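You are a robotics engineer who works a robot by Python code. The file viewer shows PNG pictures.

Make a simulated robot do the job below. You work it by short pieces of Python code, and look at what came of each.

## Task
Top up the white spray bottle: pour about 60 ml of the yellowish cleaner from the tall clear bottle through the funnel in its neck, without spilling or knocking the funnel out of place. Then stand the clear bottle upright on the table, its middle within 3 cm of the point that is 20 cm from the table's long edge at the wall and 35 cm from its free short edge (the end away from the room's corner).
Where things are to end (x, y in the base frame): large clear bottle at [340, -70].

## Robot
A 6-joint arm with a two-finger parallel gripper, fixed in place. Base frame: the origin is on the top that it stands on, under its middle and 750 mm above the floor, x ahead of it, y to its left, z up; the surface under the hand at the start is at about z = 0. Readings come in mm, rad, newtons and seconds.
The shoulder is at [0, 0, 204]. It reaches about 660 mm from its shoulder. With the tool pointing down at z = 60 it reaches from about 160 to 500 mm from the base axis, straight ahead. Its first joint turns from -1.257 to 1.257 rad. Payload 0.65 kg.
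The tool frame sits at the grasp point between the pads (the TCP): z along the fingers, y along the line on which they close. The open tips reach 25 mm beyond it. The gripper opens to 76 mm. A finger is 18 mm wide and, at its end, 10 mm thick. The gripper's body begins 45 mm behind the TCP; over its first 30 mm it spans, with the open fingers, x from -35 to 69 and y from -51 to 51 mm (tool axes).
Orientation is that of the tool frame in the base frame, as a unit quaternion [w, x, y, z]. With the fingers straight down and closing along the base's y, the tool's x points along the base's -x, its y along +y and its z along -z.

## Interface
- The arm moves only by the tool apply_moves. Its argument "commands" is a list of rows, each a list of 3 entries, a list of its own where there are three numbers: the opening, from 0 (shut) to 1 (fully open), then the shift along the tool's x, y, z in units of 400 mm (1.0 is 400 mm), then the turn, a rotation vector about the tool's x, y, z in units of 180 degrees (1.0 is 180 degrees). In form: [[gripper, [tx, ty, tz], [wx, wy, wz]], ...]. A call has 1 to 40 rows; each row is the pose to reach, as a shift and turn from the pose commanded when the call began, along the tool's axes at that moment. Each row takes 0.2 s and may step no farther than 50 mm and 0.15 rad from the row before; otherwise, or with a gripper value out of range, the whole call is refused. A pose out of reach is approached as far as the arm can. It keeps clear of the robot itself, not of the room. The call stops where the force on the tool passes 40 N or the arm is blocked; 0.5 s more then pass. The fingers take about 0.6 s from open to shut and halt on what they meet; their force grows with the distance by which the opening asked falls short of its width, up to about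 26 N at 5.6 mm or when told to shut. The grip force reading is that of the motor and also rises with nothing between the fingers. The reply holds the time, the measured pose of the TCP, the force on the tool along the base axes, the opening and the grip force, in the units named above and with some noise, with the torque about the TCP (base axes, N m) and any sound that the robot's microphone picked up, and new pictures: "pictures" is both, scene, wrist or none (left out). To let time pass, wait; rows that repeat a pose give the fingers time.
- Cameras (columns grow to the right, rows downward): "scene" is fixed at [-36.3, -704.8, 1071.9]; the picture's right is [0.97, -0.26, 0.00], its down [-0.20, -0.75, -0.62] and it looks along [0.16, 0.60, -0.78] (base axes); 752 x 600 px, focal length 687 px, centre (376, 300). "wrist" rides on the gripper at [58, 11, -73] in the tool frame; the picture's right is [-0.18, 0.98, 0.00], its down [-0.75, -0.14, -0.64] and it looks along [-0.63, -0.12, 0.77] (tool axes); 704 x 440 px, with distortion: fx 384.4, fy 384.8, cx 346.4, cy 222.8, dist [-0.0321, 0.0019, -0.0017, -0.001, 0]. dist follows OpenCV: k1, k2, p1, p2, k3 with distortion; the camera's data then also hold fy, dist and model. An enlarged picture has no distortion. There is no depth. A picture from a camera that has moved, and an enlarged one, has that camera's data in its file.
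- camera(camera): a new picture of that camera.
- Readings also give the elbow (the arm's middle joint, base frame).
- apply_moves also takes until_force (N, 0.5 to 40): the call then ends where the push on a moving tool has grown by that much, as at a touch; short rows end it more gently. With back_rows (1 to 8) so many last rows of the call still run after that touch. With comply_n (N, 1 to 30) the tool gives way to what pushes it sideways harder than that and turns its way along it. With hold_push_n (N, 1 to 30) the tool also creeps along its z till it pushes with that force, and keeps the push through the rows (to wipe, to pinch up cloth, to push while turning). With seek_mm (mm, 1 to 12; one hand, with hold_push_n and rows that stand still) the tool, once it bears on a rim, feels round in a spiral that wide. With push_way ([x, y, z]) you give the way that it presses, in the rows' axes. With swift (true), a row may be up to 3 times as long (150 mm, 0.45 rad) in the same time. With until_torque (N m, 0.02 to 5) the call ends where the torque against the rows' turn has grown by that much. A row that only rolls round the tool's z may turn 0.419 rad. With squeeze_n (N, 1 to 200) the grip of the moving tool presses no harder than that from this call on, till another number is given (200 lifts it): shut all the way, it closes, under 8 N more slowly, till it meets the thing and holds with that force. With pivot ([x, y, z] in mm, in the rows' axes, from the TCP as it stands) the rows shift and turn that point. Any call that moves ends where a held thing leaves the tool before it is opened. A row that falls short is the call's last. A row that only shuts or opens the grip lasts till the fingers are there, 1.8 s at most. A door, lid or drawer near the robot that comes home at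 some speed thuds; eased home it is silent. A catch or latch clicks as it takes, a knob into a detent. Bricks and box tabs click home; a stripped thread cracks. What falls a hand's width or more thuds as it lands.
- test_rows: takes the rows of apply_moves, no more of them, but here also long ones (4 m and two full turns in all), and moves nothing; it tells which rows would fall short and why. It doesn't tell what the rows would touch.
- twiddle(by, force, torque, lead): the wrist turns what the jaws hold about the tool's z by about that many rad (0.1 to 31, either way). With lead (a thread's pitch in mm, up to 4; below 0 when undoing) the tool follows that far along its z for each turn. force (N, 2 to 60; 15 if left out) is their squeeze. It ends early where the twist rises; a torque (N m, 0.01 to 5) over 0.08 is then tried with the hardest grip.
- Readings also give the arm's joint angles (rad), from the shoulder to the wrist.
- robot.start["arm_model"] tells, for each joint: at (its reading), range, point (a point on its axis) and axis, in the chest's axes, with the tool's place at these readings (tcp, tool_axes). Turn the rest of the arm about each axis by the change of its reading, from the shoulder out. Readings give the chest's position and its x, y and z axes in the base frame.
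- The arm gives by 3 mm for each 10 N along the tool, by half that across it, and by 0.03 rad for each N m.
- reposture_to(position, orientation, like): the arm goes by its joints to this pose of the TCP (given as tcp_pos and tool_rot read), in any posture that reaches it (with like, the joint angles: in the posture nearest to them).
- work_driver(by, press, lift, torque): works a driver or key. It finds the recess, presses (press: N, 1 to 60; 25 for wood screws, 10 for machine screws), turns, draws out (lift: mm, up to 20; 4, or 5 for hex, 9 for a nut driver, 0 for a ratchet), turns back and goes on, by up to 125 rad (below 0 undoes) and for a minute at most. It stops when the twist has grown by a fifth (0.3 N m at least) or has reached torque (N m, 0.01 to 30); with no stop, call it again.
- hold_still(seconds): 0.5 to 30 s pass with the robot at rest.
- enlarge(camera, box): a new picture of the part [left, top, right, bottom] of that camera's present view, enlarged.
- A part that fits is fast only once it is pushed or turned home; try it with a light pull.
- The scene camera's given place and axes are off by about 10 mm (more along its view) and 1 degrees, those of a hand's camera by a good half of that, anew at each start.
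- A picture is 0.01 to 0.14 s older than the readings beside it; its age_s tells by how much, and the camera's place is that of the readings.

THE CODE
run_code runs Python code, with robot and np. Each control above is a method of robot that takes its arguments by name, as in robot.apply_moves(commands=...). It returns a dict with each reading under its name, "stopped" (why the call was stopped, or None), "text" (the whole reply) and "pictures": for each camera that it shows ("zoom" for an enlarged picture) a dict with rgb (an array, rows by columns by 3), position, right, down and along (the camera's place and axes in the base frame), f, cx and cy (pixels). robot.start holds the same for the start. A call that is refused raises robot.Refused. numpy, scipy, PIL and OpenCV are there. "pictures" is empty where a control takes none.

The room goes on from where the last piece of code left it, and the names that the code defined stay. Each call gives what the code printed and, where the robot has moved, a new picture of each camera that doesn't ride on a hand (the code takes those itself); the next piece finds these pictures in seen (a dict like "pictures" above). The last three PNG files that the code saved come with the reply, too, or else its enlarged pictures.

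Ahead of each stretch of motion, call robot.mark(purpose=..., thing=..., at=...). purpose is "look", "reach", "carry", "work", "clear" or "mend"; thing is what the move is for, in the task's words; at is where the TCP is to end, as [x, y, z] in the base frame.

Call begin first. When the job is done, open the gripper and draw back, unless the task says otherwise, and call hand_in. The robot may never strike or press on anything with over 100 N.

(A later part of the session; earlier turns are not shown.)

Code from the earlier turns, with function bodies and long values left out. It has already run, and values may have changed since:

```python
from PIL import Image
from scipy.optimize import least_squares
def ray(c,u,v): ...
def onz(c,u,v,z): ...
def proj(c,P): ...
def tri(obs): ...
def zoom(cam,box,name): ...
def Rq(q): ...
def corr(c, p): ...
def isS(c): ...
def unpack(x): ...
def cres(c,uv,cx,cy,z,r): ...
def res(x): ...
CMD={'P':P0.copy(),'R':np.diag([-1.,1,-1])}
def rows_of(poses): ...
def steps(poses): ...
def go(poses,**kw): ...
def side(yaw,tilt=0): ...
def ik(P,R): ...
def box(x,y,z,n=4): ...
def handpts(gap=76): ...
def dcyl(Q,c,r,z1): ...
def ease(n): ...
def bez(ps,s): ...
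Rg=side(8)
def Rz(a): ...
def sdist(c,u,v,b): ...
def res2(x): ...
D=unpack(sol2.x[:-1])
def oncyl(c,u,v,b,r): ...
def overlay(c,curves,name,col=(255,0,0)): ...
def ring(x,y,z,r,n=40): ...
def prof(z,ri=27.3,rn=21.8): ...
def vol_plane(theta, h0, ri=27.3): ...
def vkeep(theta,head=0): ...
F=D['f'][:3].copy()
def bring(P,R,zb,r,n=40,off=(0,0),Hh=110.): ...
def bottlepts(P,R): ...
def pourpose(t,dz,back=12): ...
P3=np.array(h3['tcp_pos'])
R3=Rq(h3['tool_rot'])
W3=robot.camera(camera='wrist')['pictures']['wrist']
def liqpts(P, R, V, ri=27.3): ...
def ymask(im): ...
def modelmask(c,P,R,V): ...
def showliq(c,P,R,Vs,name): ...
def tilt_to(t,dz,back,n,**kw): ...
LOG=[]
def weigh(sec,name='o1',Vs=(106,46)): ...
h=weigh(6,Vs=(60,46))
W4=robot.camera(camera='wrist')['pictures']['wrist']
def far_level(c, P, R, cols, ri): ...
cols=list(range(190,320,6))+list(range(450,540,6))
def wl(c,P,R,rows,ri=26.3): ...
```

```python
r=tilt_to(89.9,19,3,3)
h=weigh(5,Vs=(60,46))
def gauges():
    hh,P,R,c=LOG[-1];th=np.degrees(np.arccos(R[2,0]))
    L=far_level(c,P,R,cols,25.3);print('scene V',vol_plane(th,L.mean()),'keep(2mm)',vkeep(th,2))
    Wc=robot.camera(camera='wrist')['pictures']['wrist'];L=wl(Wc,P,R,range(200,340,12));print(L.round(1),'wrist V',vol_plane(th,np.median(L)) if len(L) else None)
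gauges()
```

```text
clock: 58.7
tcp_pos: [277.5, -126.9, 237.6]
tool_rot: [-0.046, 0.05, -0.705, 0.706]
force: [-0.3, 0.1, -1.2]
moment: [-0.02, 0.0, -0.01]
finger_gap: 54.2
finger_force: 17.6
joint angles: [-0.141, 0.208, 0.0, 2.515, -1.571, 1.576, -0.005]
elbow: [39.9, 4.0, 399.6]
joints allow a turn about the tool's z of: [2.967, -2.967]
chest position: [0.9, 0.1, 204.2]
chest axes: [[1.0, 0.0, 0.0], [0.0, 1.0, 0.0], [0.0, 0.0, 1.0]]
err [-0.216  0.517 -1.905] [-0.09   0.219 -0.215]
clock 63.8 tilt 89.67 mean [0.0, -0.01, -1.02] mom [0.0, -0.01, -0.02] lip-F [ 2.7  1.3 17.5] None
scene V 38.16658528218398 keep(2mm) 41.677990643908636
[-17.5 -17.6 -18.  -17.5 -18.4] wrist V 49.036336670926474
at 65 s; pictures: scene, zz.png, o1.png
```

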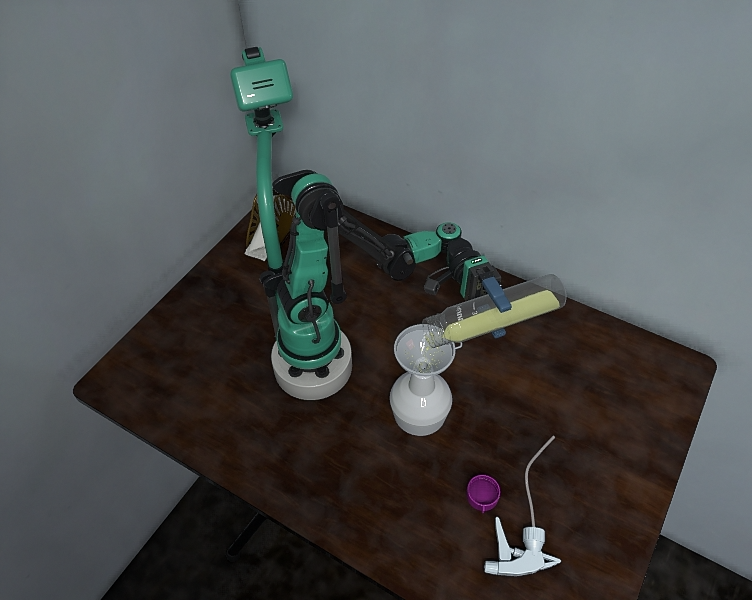

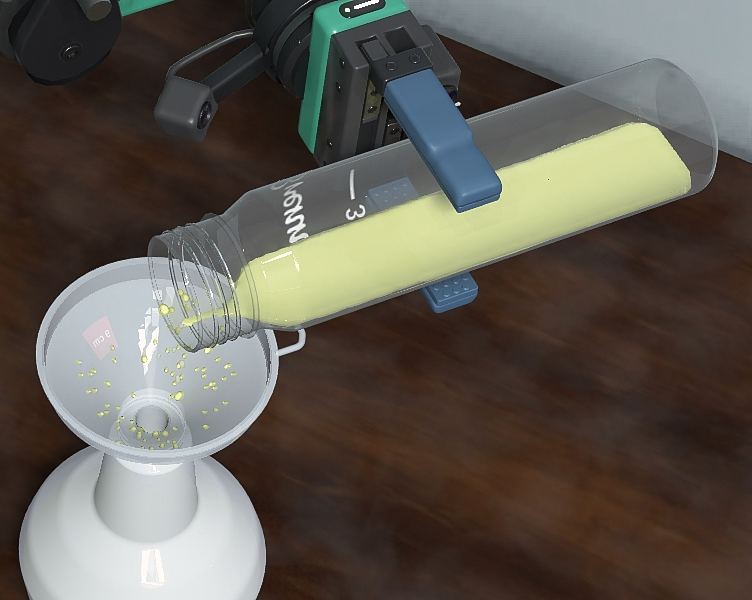

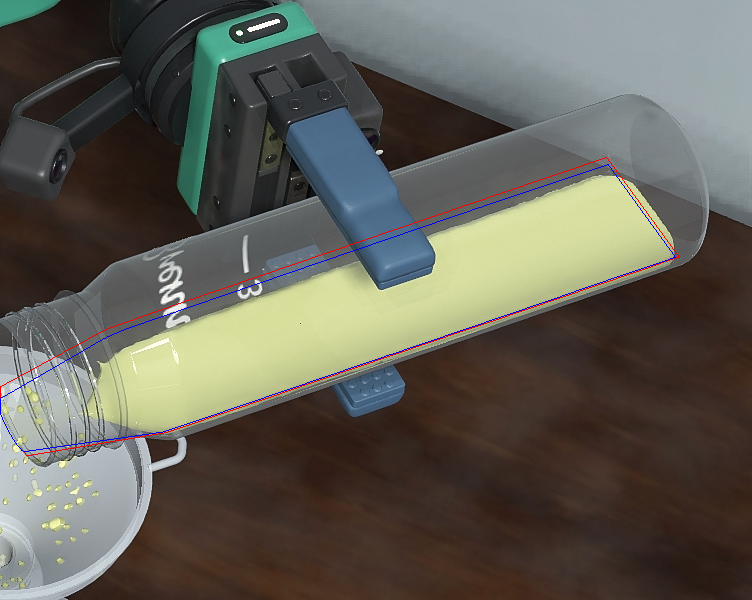

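```python
T=np.array([339.,-70.,117.])
pa=[(*pourpose(89.9-(89.9-76)*s,19+(32-19)*s,3+5*s),0) for s in (np.arange(1,10)/9)**1.6]
A=pa[-1][0];N=22;pb=[]
for i in range(1,N+1):
    u=i/N;s=(0.6*u+1.8*u*u-1.4*u**3)  # starts moving, ends at rest
    tl=76*(1-np.clip((0.62*u+2.5*u*u-2.1*u**3)/1.0,0,1)) if u<0.8 else 0
    k=min(1,u/0.85);tl=76*(1-(0.62*k+1.76*k*k-1.38*k**3))
    pb.append((bez([A,A+[32,8,-8],T+[0,0,85],T],s),side(8,tl),0))
path=pa+pb
print(steps(path))
cl=[]
for P,R,g in path:
    Q=bottlepts(P,R);H=P+handpts(56)@R.T
    cl.append([dcyl(Q,F,62,F[2]),dcyl(H,F,62,F[2]),Q[:,2].min(),390-(H[:,:2]@[.7045,.7097]).max()])
    print(P.round(),round(np.degrees(np.arccos(R[2,0])),1),ik(P,R).round(2),np.round(cl[-1]))
cl=np.array(cl);t=robot.test_rows(commands=rows_of(path))['text'];print(t)
if cl[:,:2].min()>9 and cl[:,2].min()>5 and 'every row' in t and steps(path)[1]<0.15:
    robot.mark(purpose='carry',thing='tall clear bottle to its place on the table',at=[339.,-70.,110.])
    r5=go(path)
    P5=np.array(r5['tcp_pos']);R5=Rq(r5['tool_rot'])
    Z20=zoom('scene',[460,255,590,385],'z20')
    overlay(Z20,[bring(P5,R5,222,23.1),bring(P5,R5,3,27.4)],'o1')
```

```text
[9.4   0.097]
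[ 278. -127.  239.] 89.5 [-0.14  0.2   2.51  1.58] [ 14.  12. 210. 124.]
[ 279. -127.  238.] 88.6 [-0.14  0.2   2.51  1.58] [ 14.  13. 208. 123.]
[ 279. -127.  237.] 87.5 [-0.14  0.21  2.52  1.58] [ 14.  13. 204. 122.]
[ 280. -127.  236.] 86.1 [-0.14  0.23  2.53  1.58] [ 14.  14. 200. 120.]
[ 281. -127.  234.] 84.5 [-0.14  0.24  2.54  1.58] [ 13.  15. 195. 118.]
[ 282. -127.  232.] 82.6 [-0.14  0.25  2.55  1.58] [ 13.  15. 190. 117.]
[ 283. -127.  230.] 80.6 [-0.14  0.27  2.56  1.58] [ 13.  16. 184. 115.]
[ 284. -127.  227.] 78.4 [-0.14  0.29  2.57  1.58] [ 13.  16. 178. 113.]
[ 285. -126.  225.] 76.0 [-0.14  0.3   2.59  1.58] [ 13.  17. 171. 112.]
[ 288. -126.  224.] 73.1 [-0.15  0.32  2.59  1.58] [ 16.  20. 165. 108.]
[ 291. -124.  223.] 69.6 [-0.15  0.33  2.58  1.58] [ 19.  25. 159. 103.]
[ 295. -122.  222.] 65.4 [-0.15  0.36  2.58  1.58] [ 24.  30. 151.  98.]
[ 299. -120.  220.] 60.8 [-0.16  0.38  2.58  1.59] [ 29.  34. 142.  92.]
[ 304. -117.  218.] 55.8 [-0.17  0.41  2.58  1.6 ] [ 34.  37. 133.  85.]
[ 308. -113.  216.] 50.6 [-0.18  0.43  2.58  1.61] [ 40.  42. 124.  79.]
[ 313. -109.  213.] 45.1 [-0.19  0.47  2.59  1.62] [ 47.  47. 115.  72.]
[ 317. -104.  209.] 39.6 [-0.2   0.5   2.59  1.63] [ 53.  53. 106.  66.]
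[321. -99. 204.] 34.0 [-0.22  0.54  2.6   1.65] [60. 59. 97. 61.]
[325. -94. 199.] 28.6 [-0.23  0.58  2.61  1.66] [66. 63. 89. 56.]
[328. -89. 192.] 23.3 [-0.24  0.62  2.63  1.67] [72. 66. 80. 51.]
[331. -85. 185.] 18.4 [-0.25  0.67  2.65  1.68] [77. 69. 72. 48.]
[333. -81. 177.] 13.8 [-0.26  0.71  2.67  1.69] [82. 72. 64. 45.]
[335. -78. 169.] 9.8 [-0.27  0.76  2.7   1.7 ] [87. 75. 55. 43.]
[336. -75. 160.] 6.3 [-0.28  0.81  2.72  1.71] [91. 77. 47. 42.]
[338. -73. 151.] 3.5 [-0.28  0.85  2.75  1.71] [95. 79. 39. 42.]
[338. -72. 142.] 1.4 [-0.29  0.9   2.77  1.72] [97. 80. 31. 41.]
[339. -71. 134.] 0.2 [-0.29  0.94  2.79  1.72] [99. 81. 24. 41.]
[339. -70. 127.] 0.0 [-0.29  0.97  2.81  1.72] [100.  81.  17.  41.]
[339. -70. 122.] 0.0 [-0.29  1.    2.83  1.72] [100.  82.  12.  40.]
[339. -70. 118.] 0.0 [-0.29  1.02  2.84  1.72] [100.  82.   8.  40.]
[339. -70. 117.] 0.0 [-0.29  1.02  2.84  1.72] [100.  82.   7.  40.]
every row is in reach
clock: 75.8
tcp_pos: [339.6, -69.6, 116.6]
tool_rot: [0.464, 0.533, -0.465, 0.533]
force: [0.3, -0.6, -0.6]
moment: [-0.01, 0.02, -0.02]
finger_gap: 54.1
finger_force: 17.5
joint angles: [-0.29, 1.026, 0.0, 2.84, -1.569, 1.723, -1.569]
elbow: [161.6, 49.7, 309.4]
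joints allow a turn about the tool's z of: [4.538, -1.396]
chest position: [0.9, 0.1, 204.2]
chest axes: [[1.0, 0.0, 0.0], [0.0, 1.0, 0.0], [0.0, 0.0, 1.0]]
err [ 0.6  0.4 -0.4] [ 0.061 -0.053 -0.143]
at 76 s; pictures: scene, z20.png, o1.png
```

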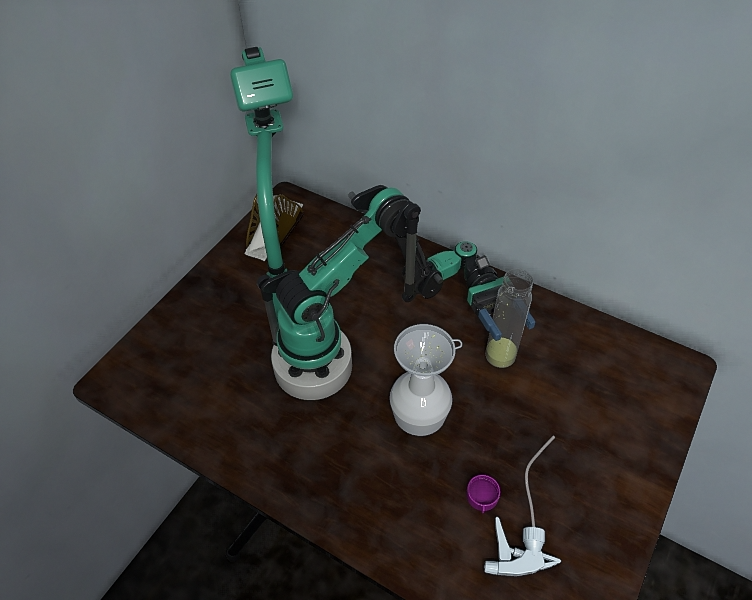

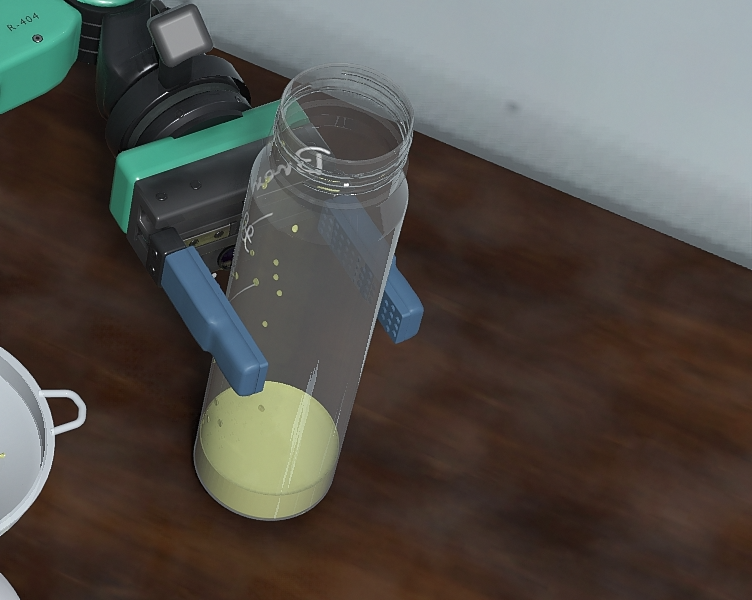

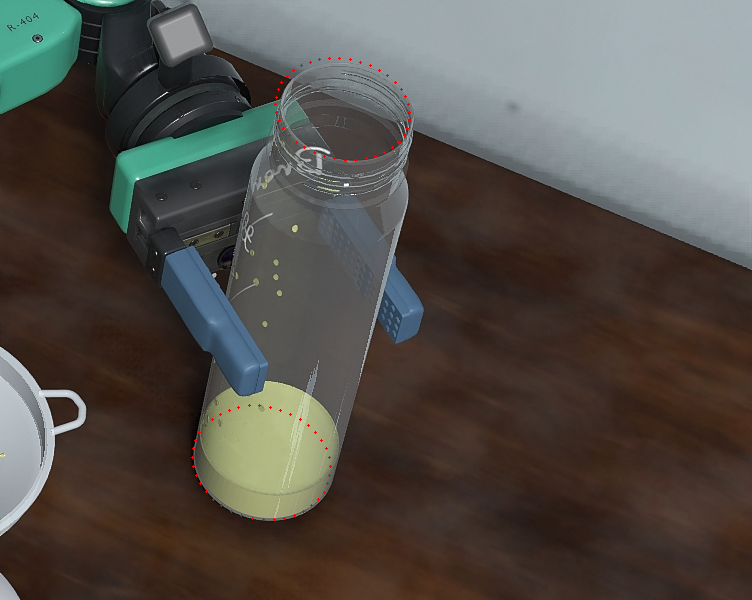

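```python
c=corr(Z20,D['s'])
def fitlevel(c,liq,bot,z0,xy0):
    f=lambda x:np.r_[cres(c,liq,x[0],x[1],z0+x[2],27.37),cres(c,bot,x[0],x[1],z0+3,27.39)]
    s=least_squares(f,[*xy0,25]);return s.x,np.round(s.fun,1)
x,e=fitlevel(c,[(200,432),(270,381),(339,445),(272,494),(215,472),(320,480),(315,399)],[(272,520),(230,510),(310,511),(205,488)],P5[2]-110,P5[:2])
left=(x[2]-3)*np.pi*27.3**2/1000;print(x,e,'left',left,'poured',105.7-left)
if 52<105.7-left<75:
    robot.mark(purpose='carry',thing='tall clear bottle onto the table',at=[339.,-70.,110.])
    r6=go([(np.array([339.,-70,z]),Rg,0) for z in (115,113,111.5,110.5,109.7,109.2)],until_force=3)
```

```text
[340.324 -70.28   21.165] [-0.5  0.1  0.2 -1.   2.1 -0.9  0.  -0.5 -0.3  1.5 -0.5] left 42.53054812252888 poured 63.169451877471126
STOPPED stopped in row 6: the force on the tool changed by as much as was asked; the commanded pose now lies on the row's line, as far along as the tool got
clock: 77.5
tcp_pos: [339.4, -71.1, 111.1]
tool_rot: [0.463, 0.533, -0.466, 0.533]
force: [-0.7, 0.5, 0.3]
moment: [-0.01, 0.0, 0.0]
finger_gap: 54.1
finger_force: 17.1
joint angles: [-0.288, 1.054, 0.0, 2.855, -1.569, 1.723, -1.567]
elbow: [166.5, 48.3, 305.0]
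joints allow a turn about the tool's z of: [4.538, -1.396]
chest position: [0.9, 0.1, 204.2]
chest axes: [[1.0, 0.0, 0.0], [0.0, 1.0, 0.0], [0.0, 0.0, 1.0]]
stopped in row 6: the force on the tool changed by as much as was asked; the commanded pose now lies on the row's line, as far along as the tool got
err [ 0.4 -1.1 -5.9] [ 0.183 -0.16  -0.143]
at 77 s; pictures: scene
```

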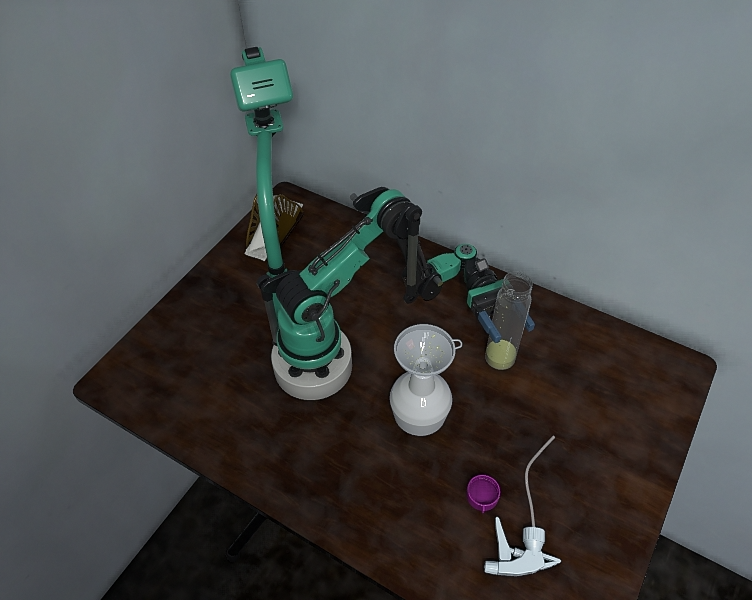

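```python
CMD['P']=np.array([339.,-70,111.]);CMD['R']=Rg.copy()
A=CMD['P'].copy();zg=Rg[:,2]
E=A-85*zg+[-6,0,55]
path=[(A,Rg,1)]+[(bez([A,A-45*zg+[0,0,6],A-72*zg+[0,0,20],E],s),side(8+6*s**3),1) for s in ease(10)]
Bf=np.array([340.,-71])
for P,R,g in path:
    H=P+handpts(76)@R.T;print(P.round(),ik(P,R).round(2),round(dcyl(H,Bf,28,222),1),round(390-(H[:,:2]@[.7045,.7097]).max()))
t=robot.test_rows(commands=rows_of(path))['text'];print(t)
if 'every row' in t:
    robot.mark(purpose='clear',thing='tall clear bottle',at=[float(a) for a in E])
    r7=go(path,pictures='wrist')
    Z21=zoom('scene',[370,260,570,450],'z21')
    Z22=zoom('wrist',[230,110,500,330],'z22')
    Z23=zoom('scene',[370,300,490,450],'z23')
```

```text
[339. -70. 111.] [-0.29  1.05  2.86  1.72] 9.2 40
[339. -67. 111.] [-0.3   1.05  2.85  1.73] 9.2 38
[337. -58. 113.] [-0.33  1.05  2.84  1.76] 10.9 33
[335. -45. 116.] [-0.37  1.04  2.82  1.8 ] 9.2 25
[333. -30. 121.] [-0.41  1.02  2.8   1.84] 12.6 17
[331. -16. 128.] [-0.45  0.99  2.77  1.87] 20.2 10
[328.  -4. 137.] [-0.49  0.95  2.74  1.89] 28.9 6
[326.   4. 147.] [-0.52  0.89  2.72  1.9 ] 36.1 5
[323.  10. 157.] [-0.54  0.84  2.7   1.89] 40.5 6
[322.  13. 163.] [-0.55  0.8   2.68  1.89] 42.9 8
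[321.  14. 166.] [-0.56  0.79  2.68  1.88] 43.7 9
every row is in reach
clock: 80.3
tcp_pos: [320.4, 13.4, 165.2]
tool_rot: [0.435, 0.558, -0.436, 0.556]
force: [0.0, -0.2, 1.0]
moment: [0.01, -0.03, -0.03]
finger_gap: 75.8
finger_force: 0.0
joint angles: [-0.553, 0.792, 0.0, 2.683, -1.569, 1.881, -1.571]
elbow: [118.2, 75.3, 344.7]
joints allow a turn about the tool's z of: [4.538, -1.396]
chest position: [0.9, 0.1, 204.2]
chest axes: [[1.0, 0.0, 0.0], [0.0, 1.0, 0.0], [0.0, 0.0, 1.0]]
err [-0.77  -0.773 -0.8  ] [ 0.164  0.078 -0.041]
at 80 s; pictures: scene, z21.png, z22.png, z23.png
```

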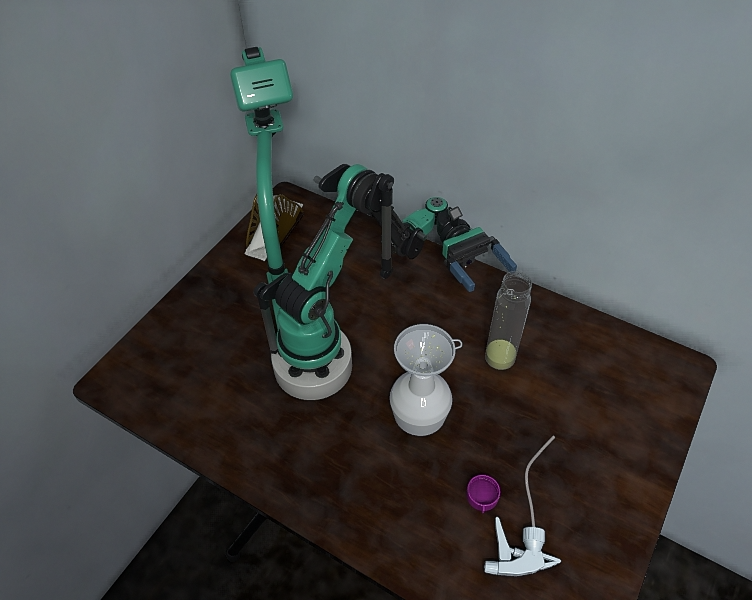

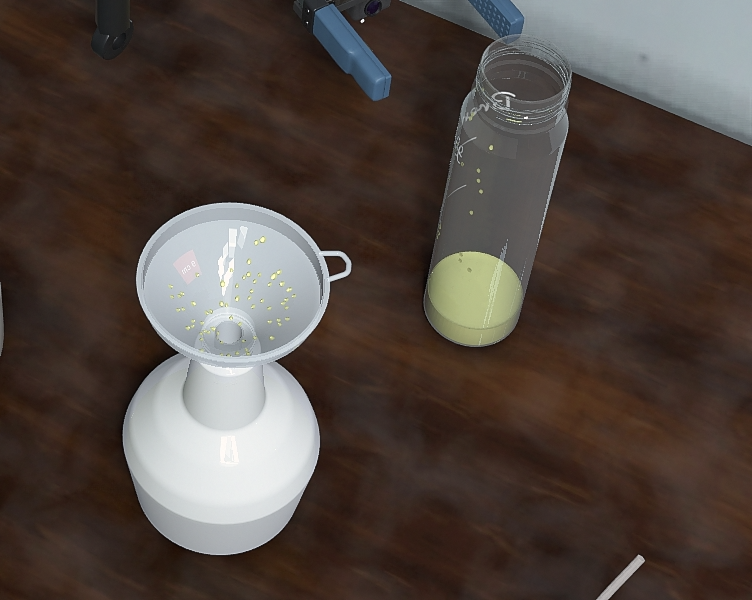

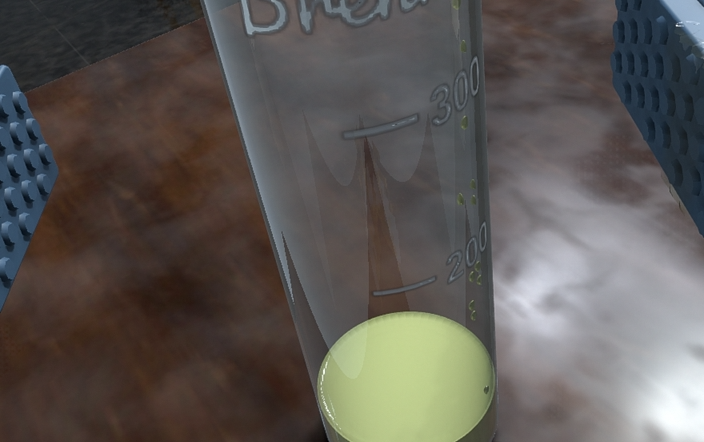

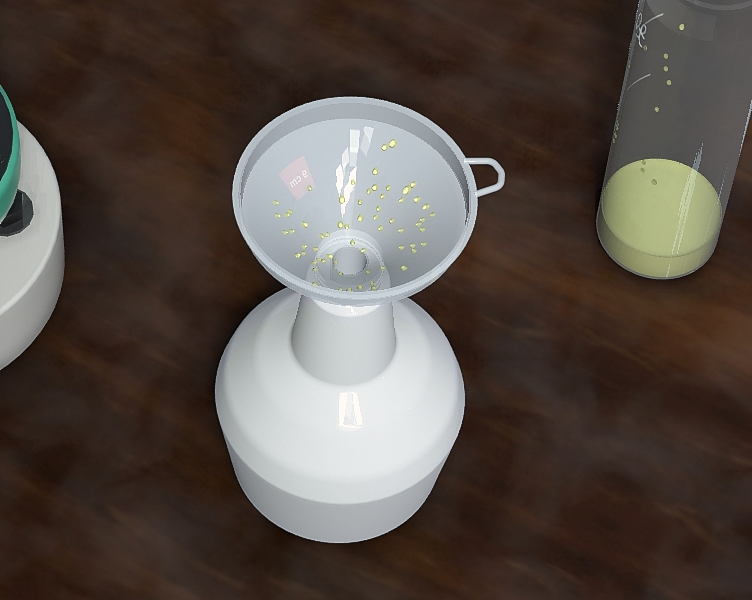

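```python
c=corr(Z23,D['s']);cw=corr(Z22,D['w'])
f=lambda x:np.r_[cres(c,[(602,203),(662,159),(721,212),(663,256),(620,241),(705,243)],x[0],x[1],x[2],27.37),cres(c,[(662,279),(630,271),(695,271)],x[0],x[1],3,27.39),
 cres(cw,[(318,390),(345,336),(410,311),(470,332),(495,378)],x[0],x[1],x[2],27.37)]
s=least_squares(f,[340,-70,22]);x=s.x;left=(x[2]-3)*np.pi*27.3**2/1000
a,o1,o2=D['l']
print(x,np.round(s.fun,1),'left',left,'poured',105.7-left)
print('from wall edge',o1-x[:2]@[np.cos(a),np.sin(a)],'from free edge',o2-x[:2]@[np.sin(a),-np.cos(a)])
```

```text
[340.057 -70.271  21.488] [-1.1 -0.8 -0.2 -0.7  1.  -1.3 -0.  -0.6  0.8  0.  -1.   1.2 -0.5 -0.2] left 43.287287364195734 poured 62.41271263580427
from wall edge 200.54487782339194 from free edge 350.9267120560322
at 80 s; pictures: none, as the robot has not moved
```

Request:
hand_in()

```text
Handed in.
```

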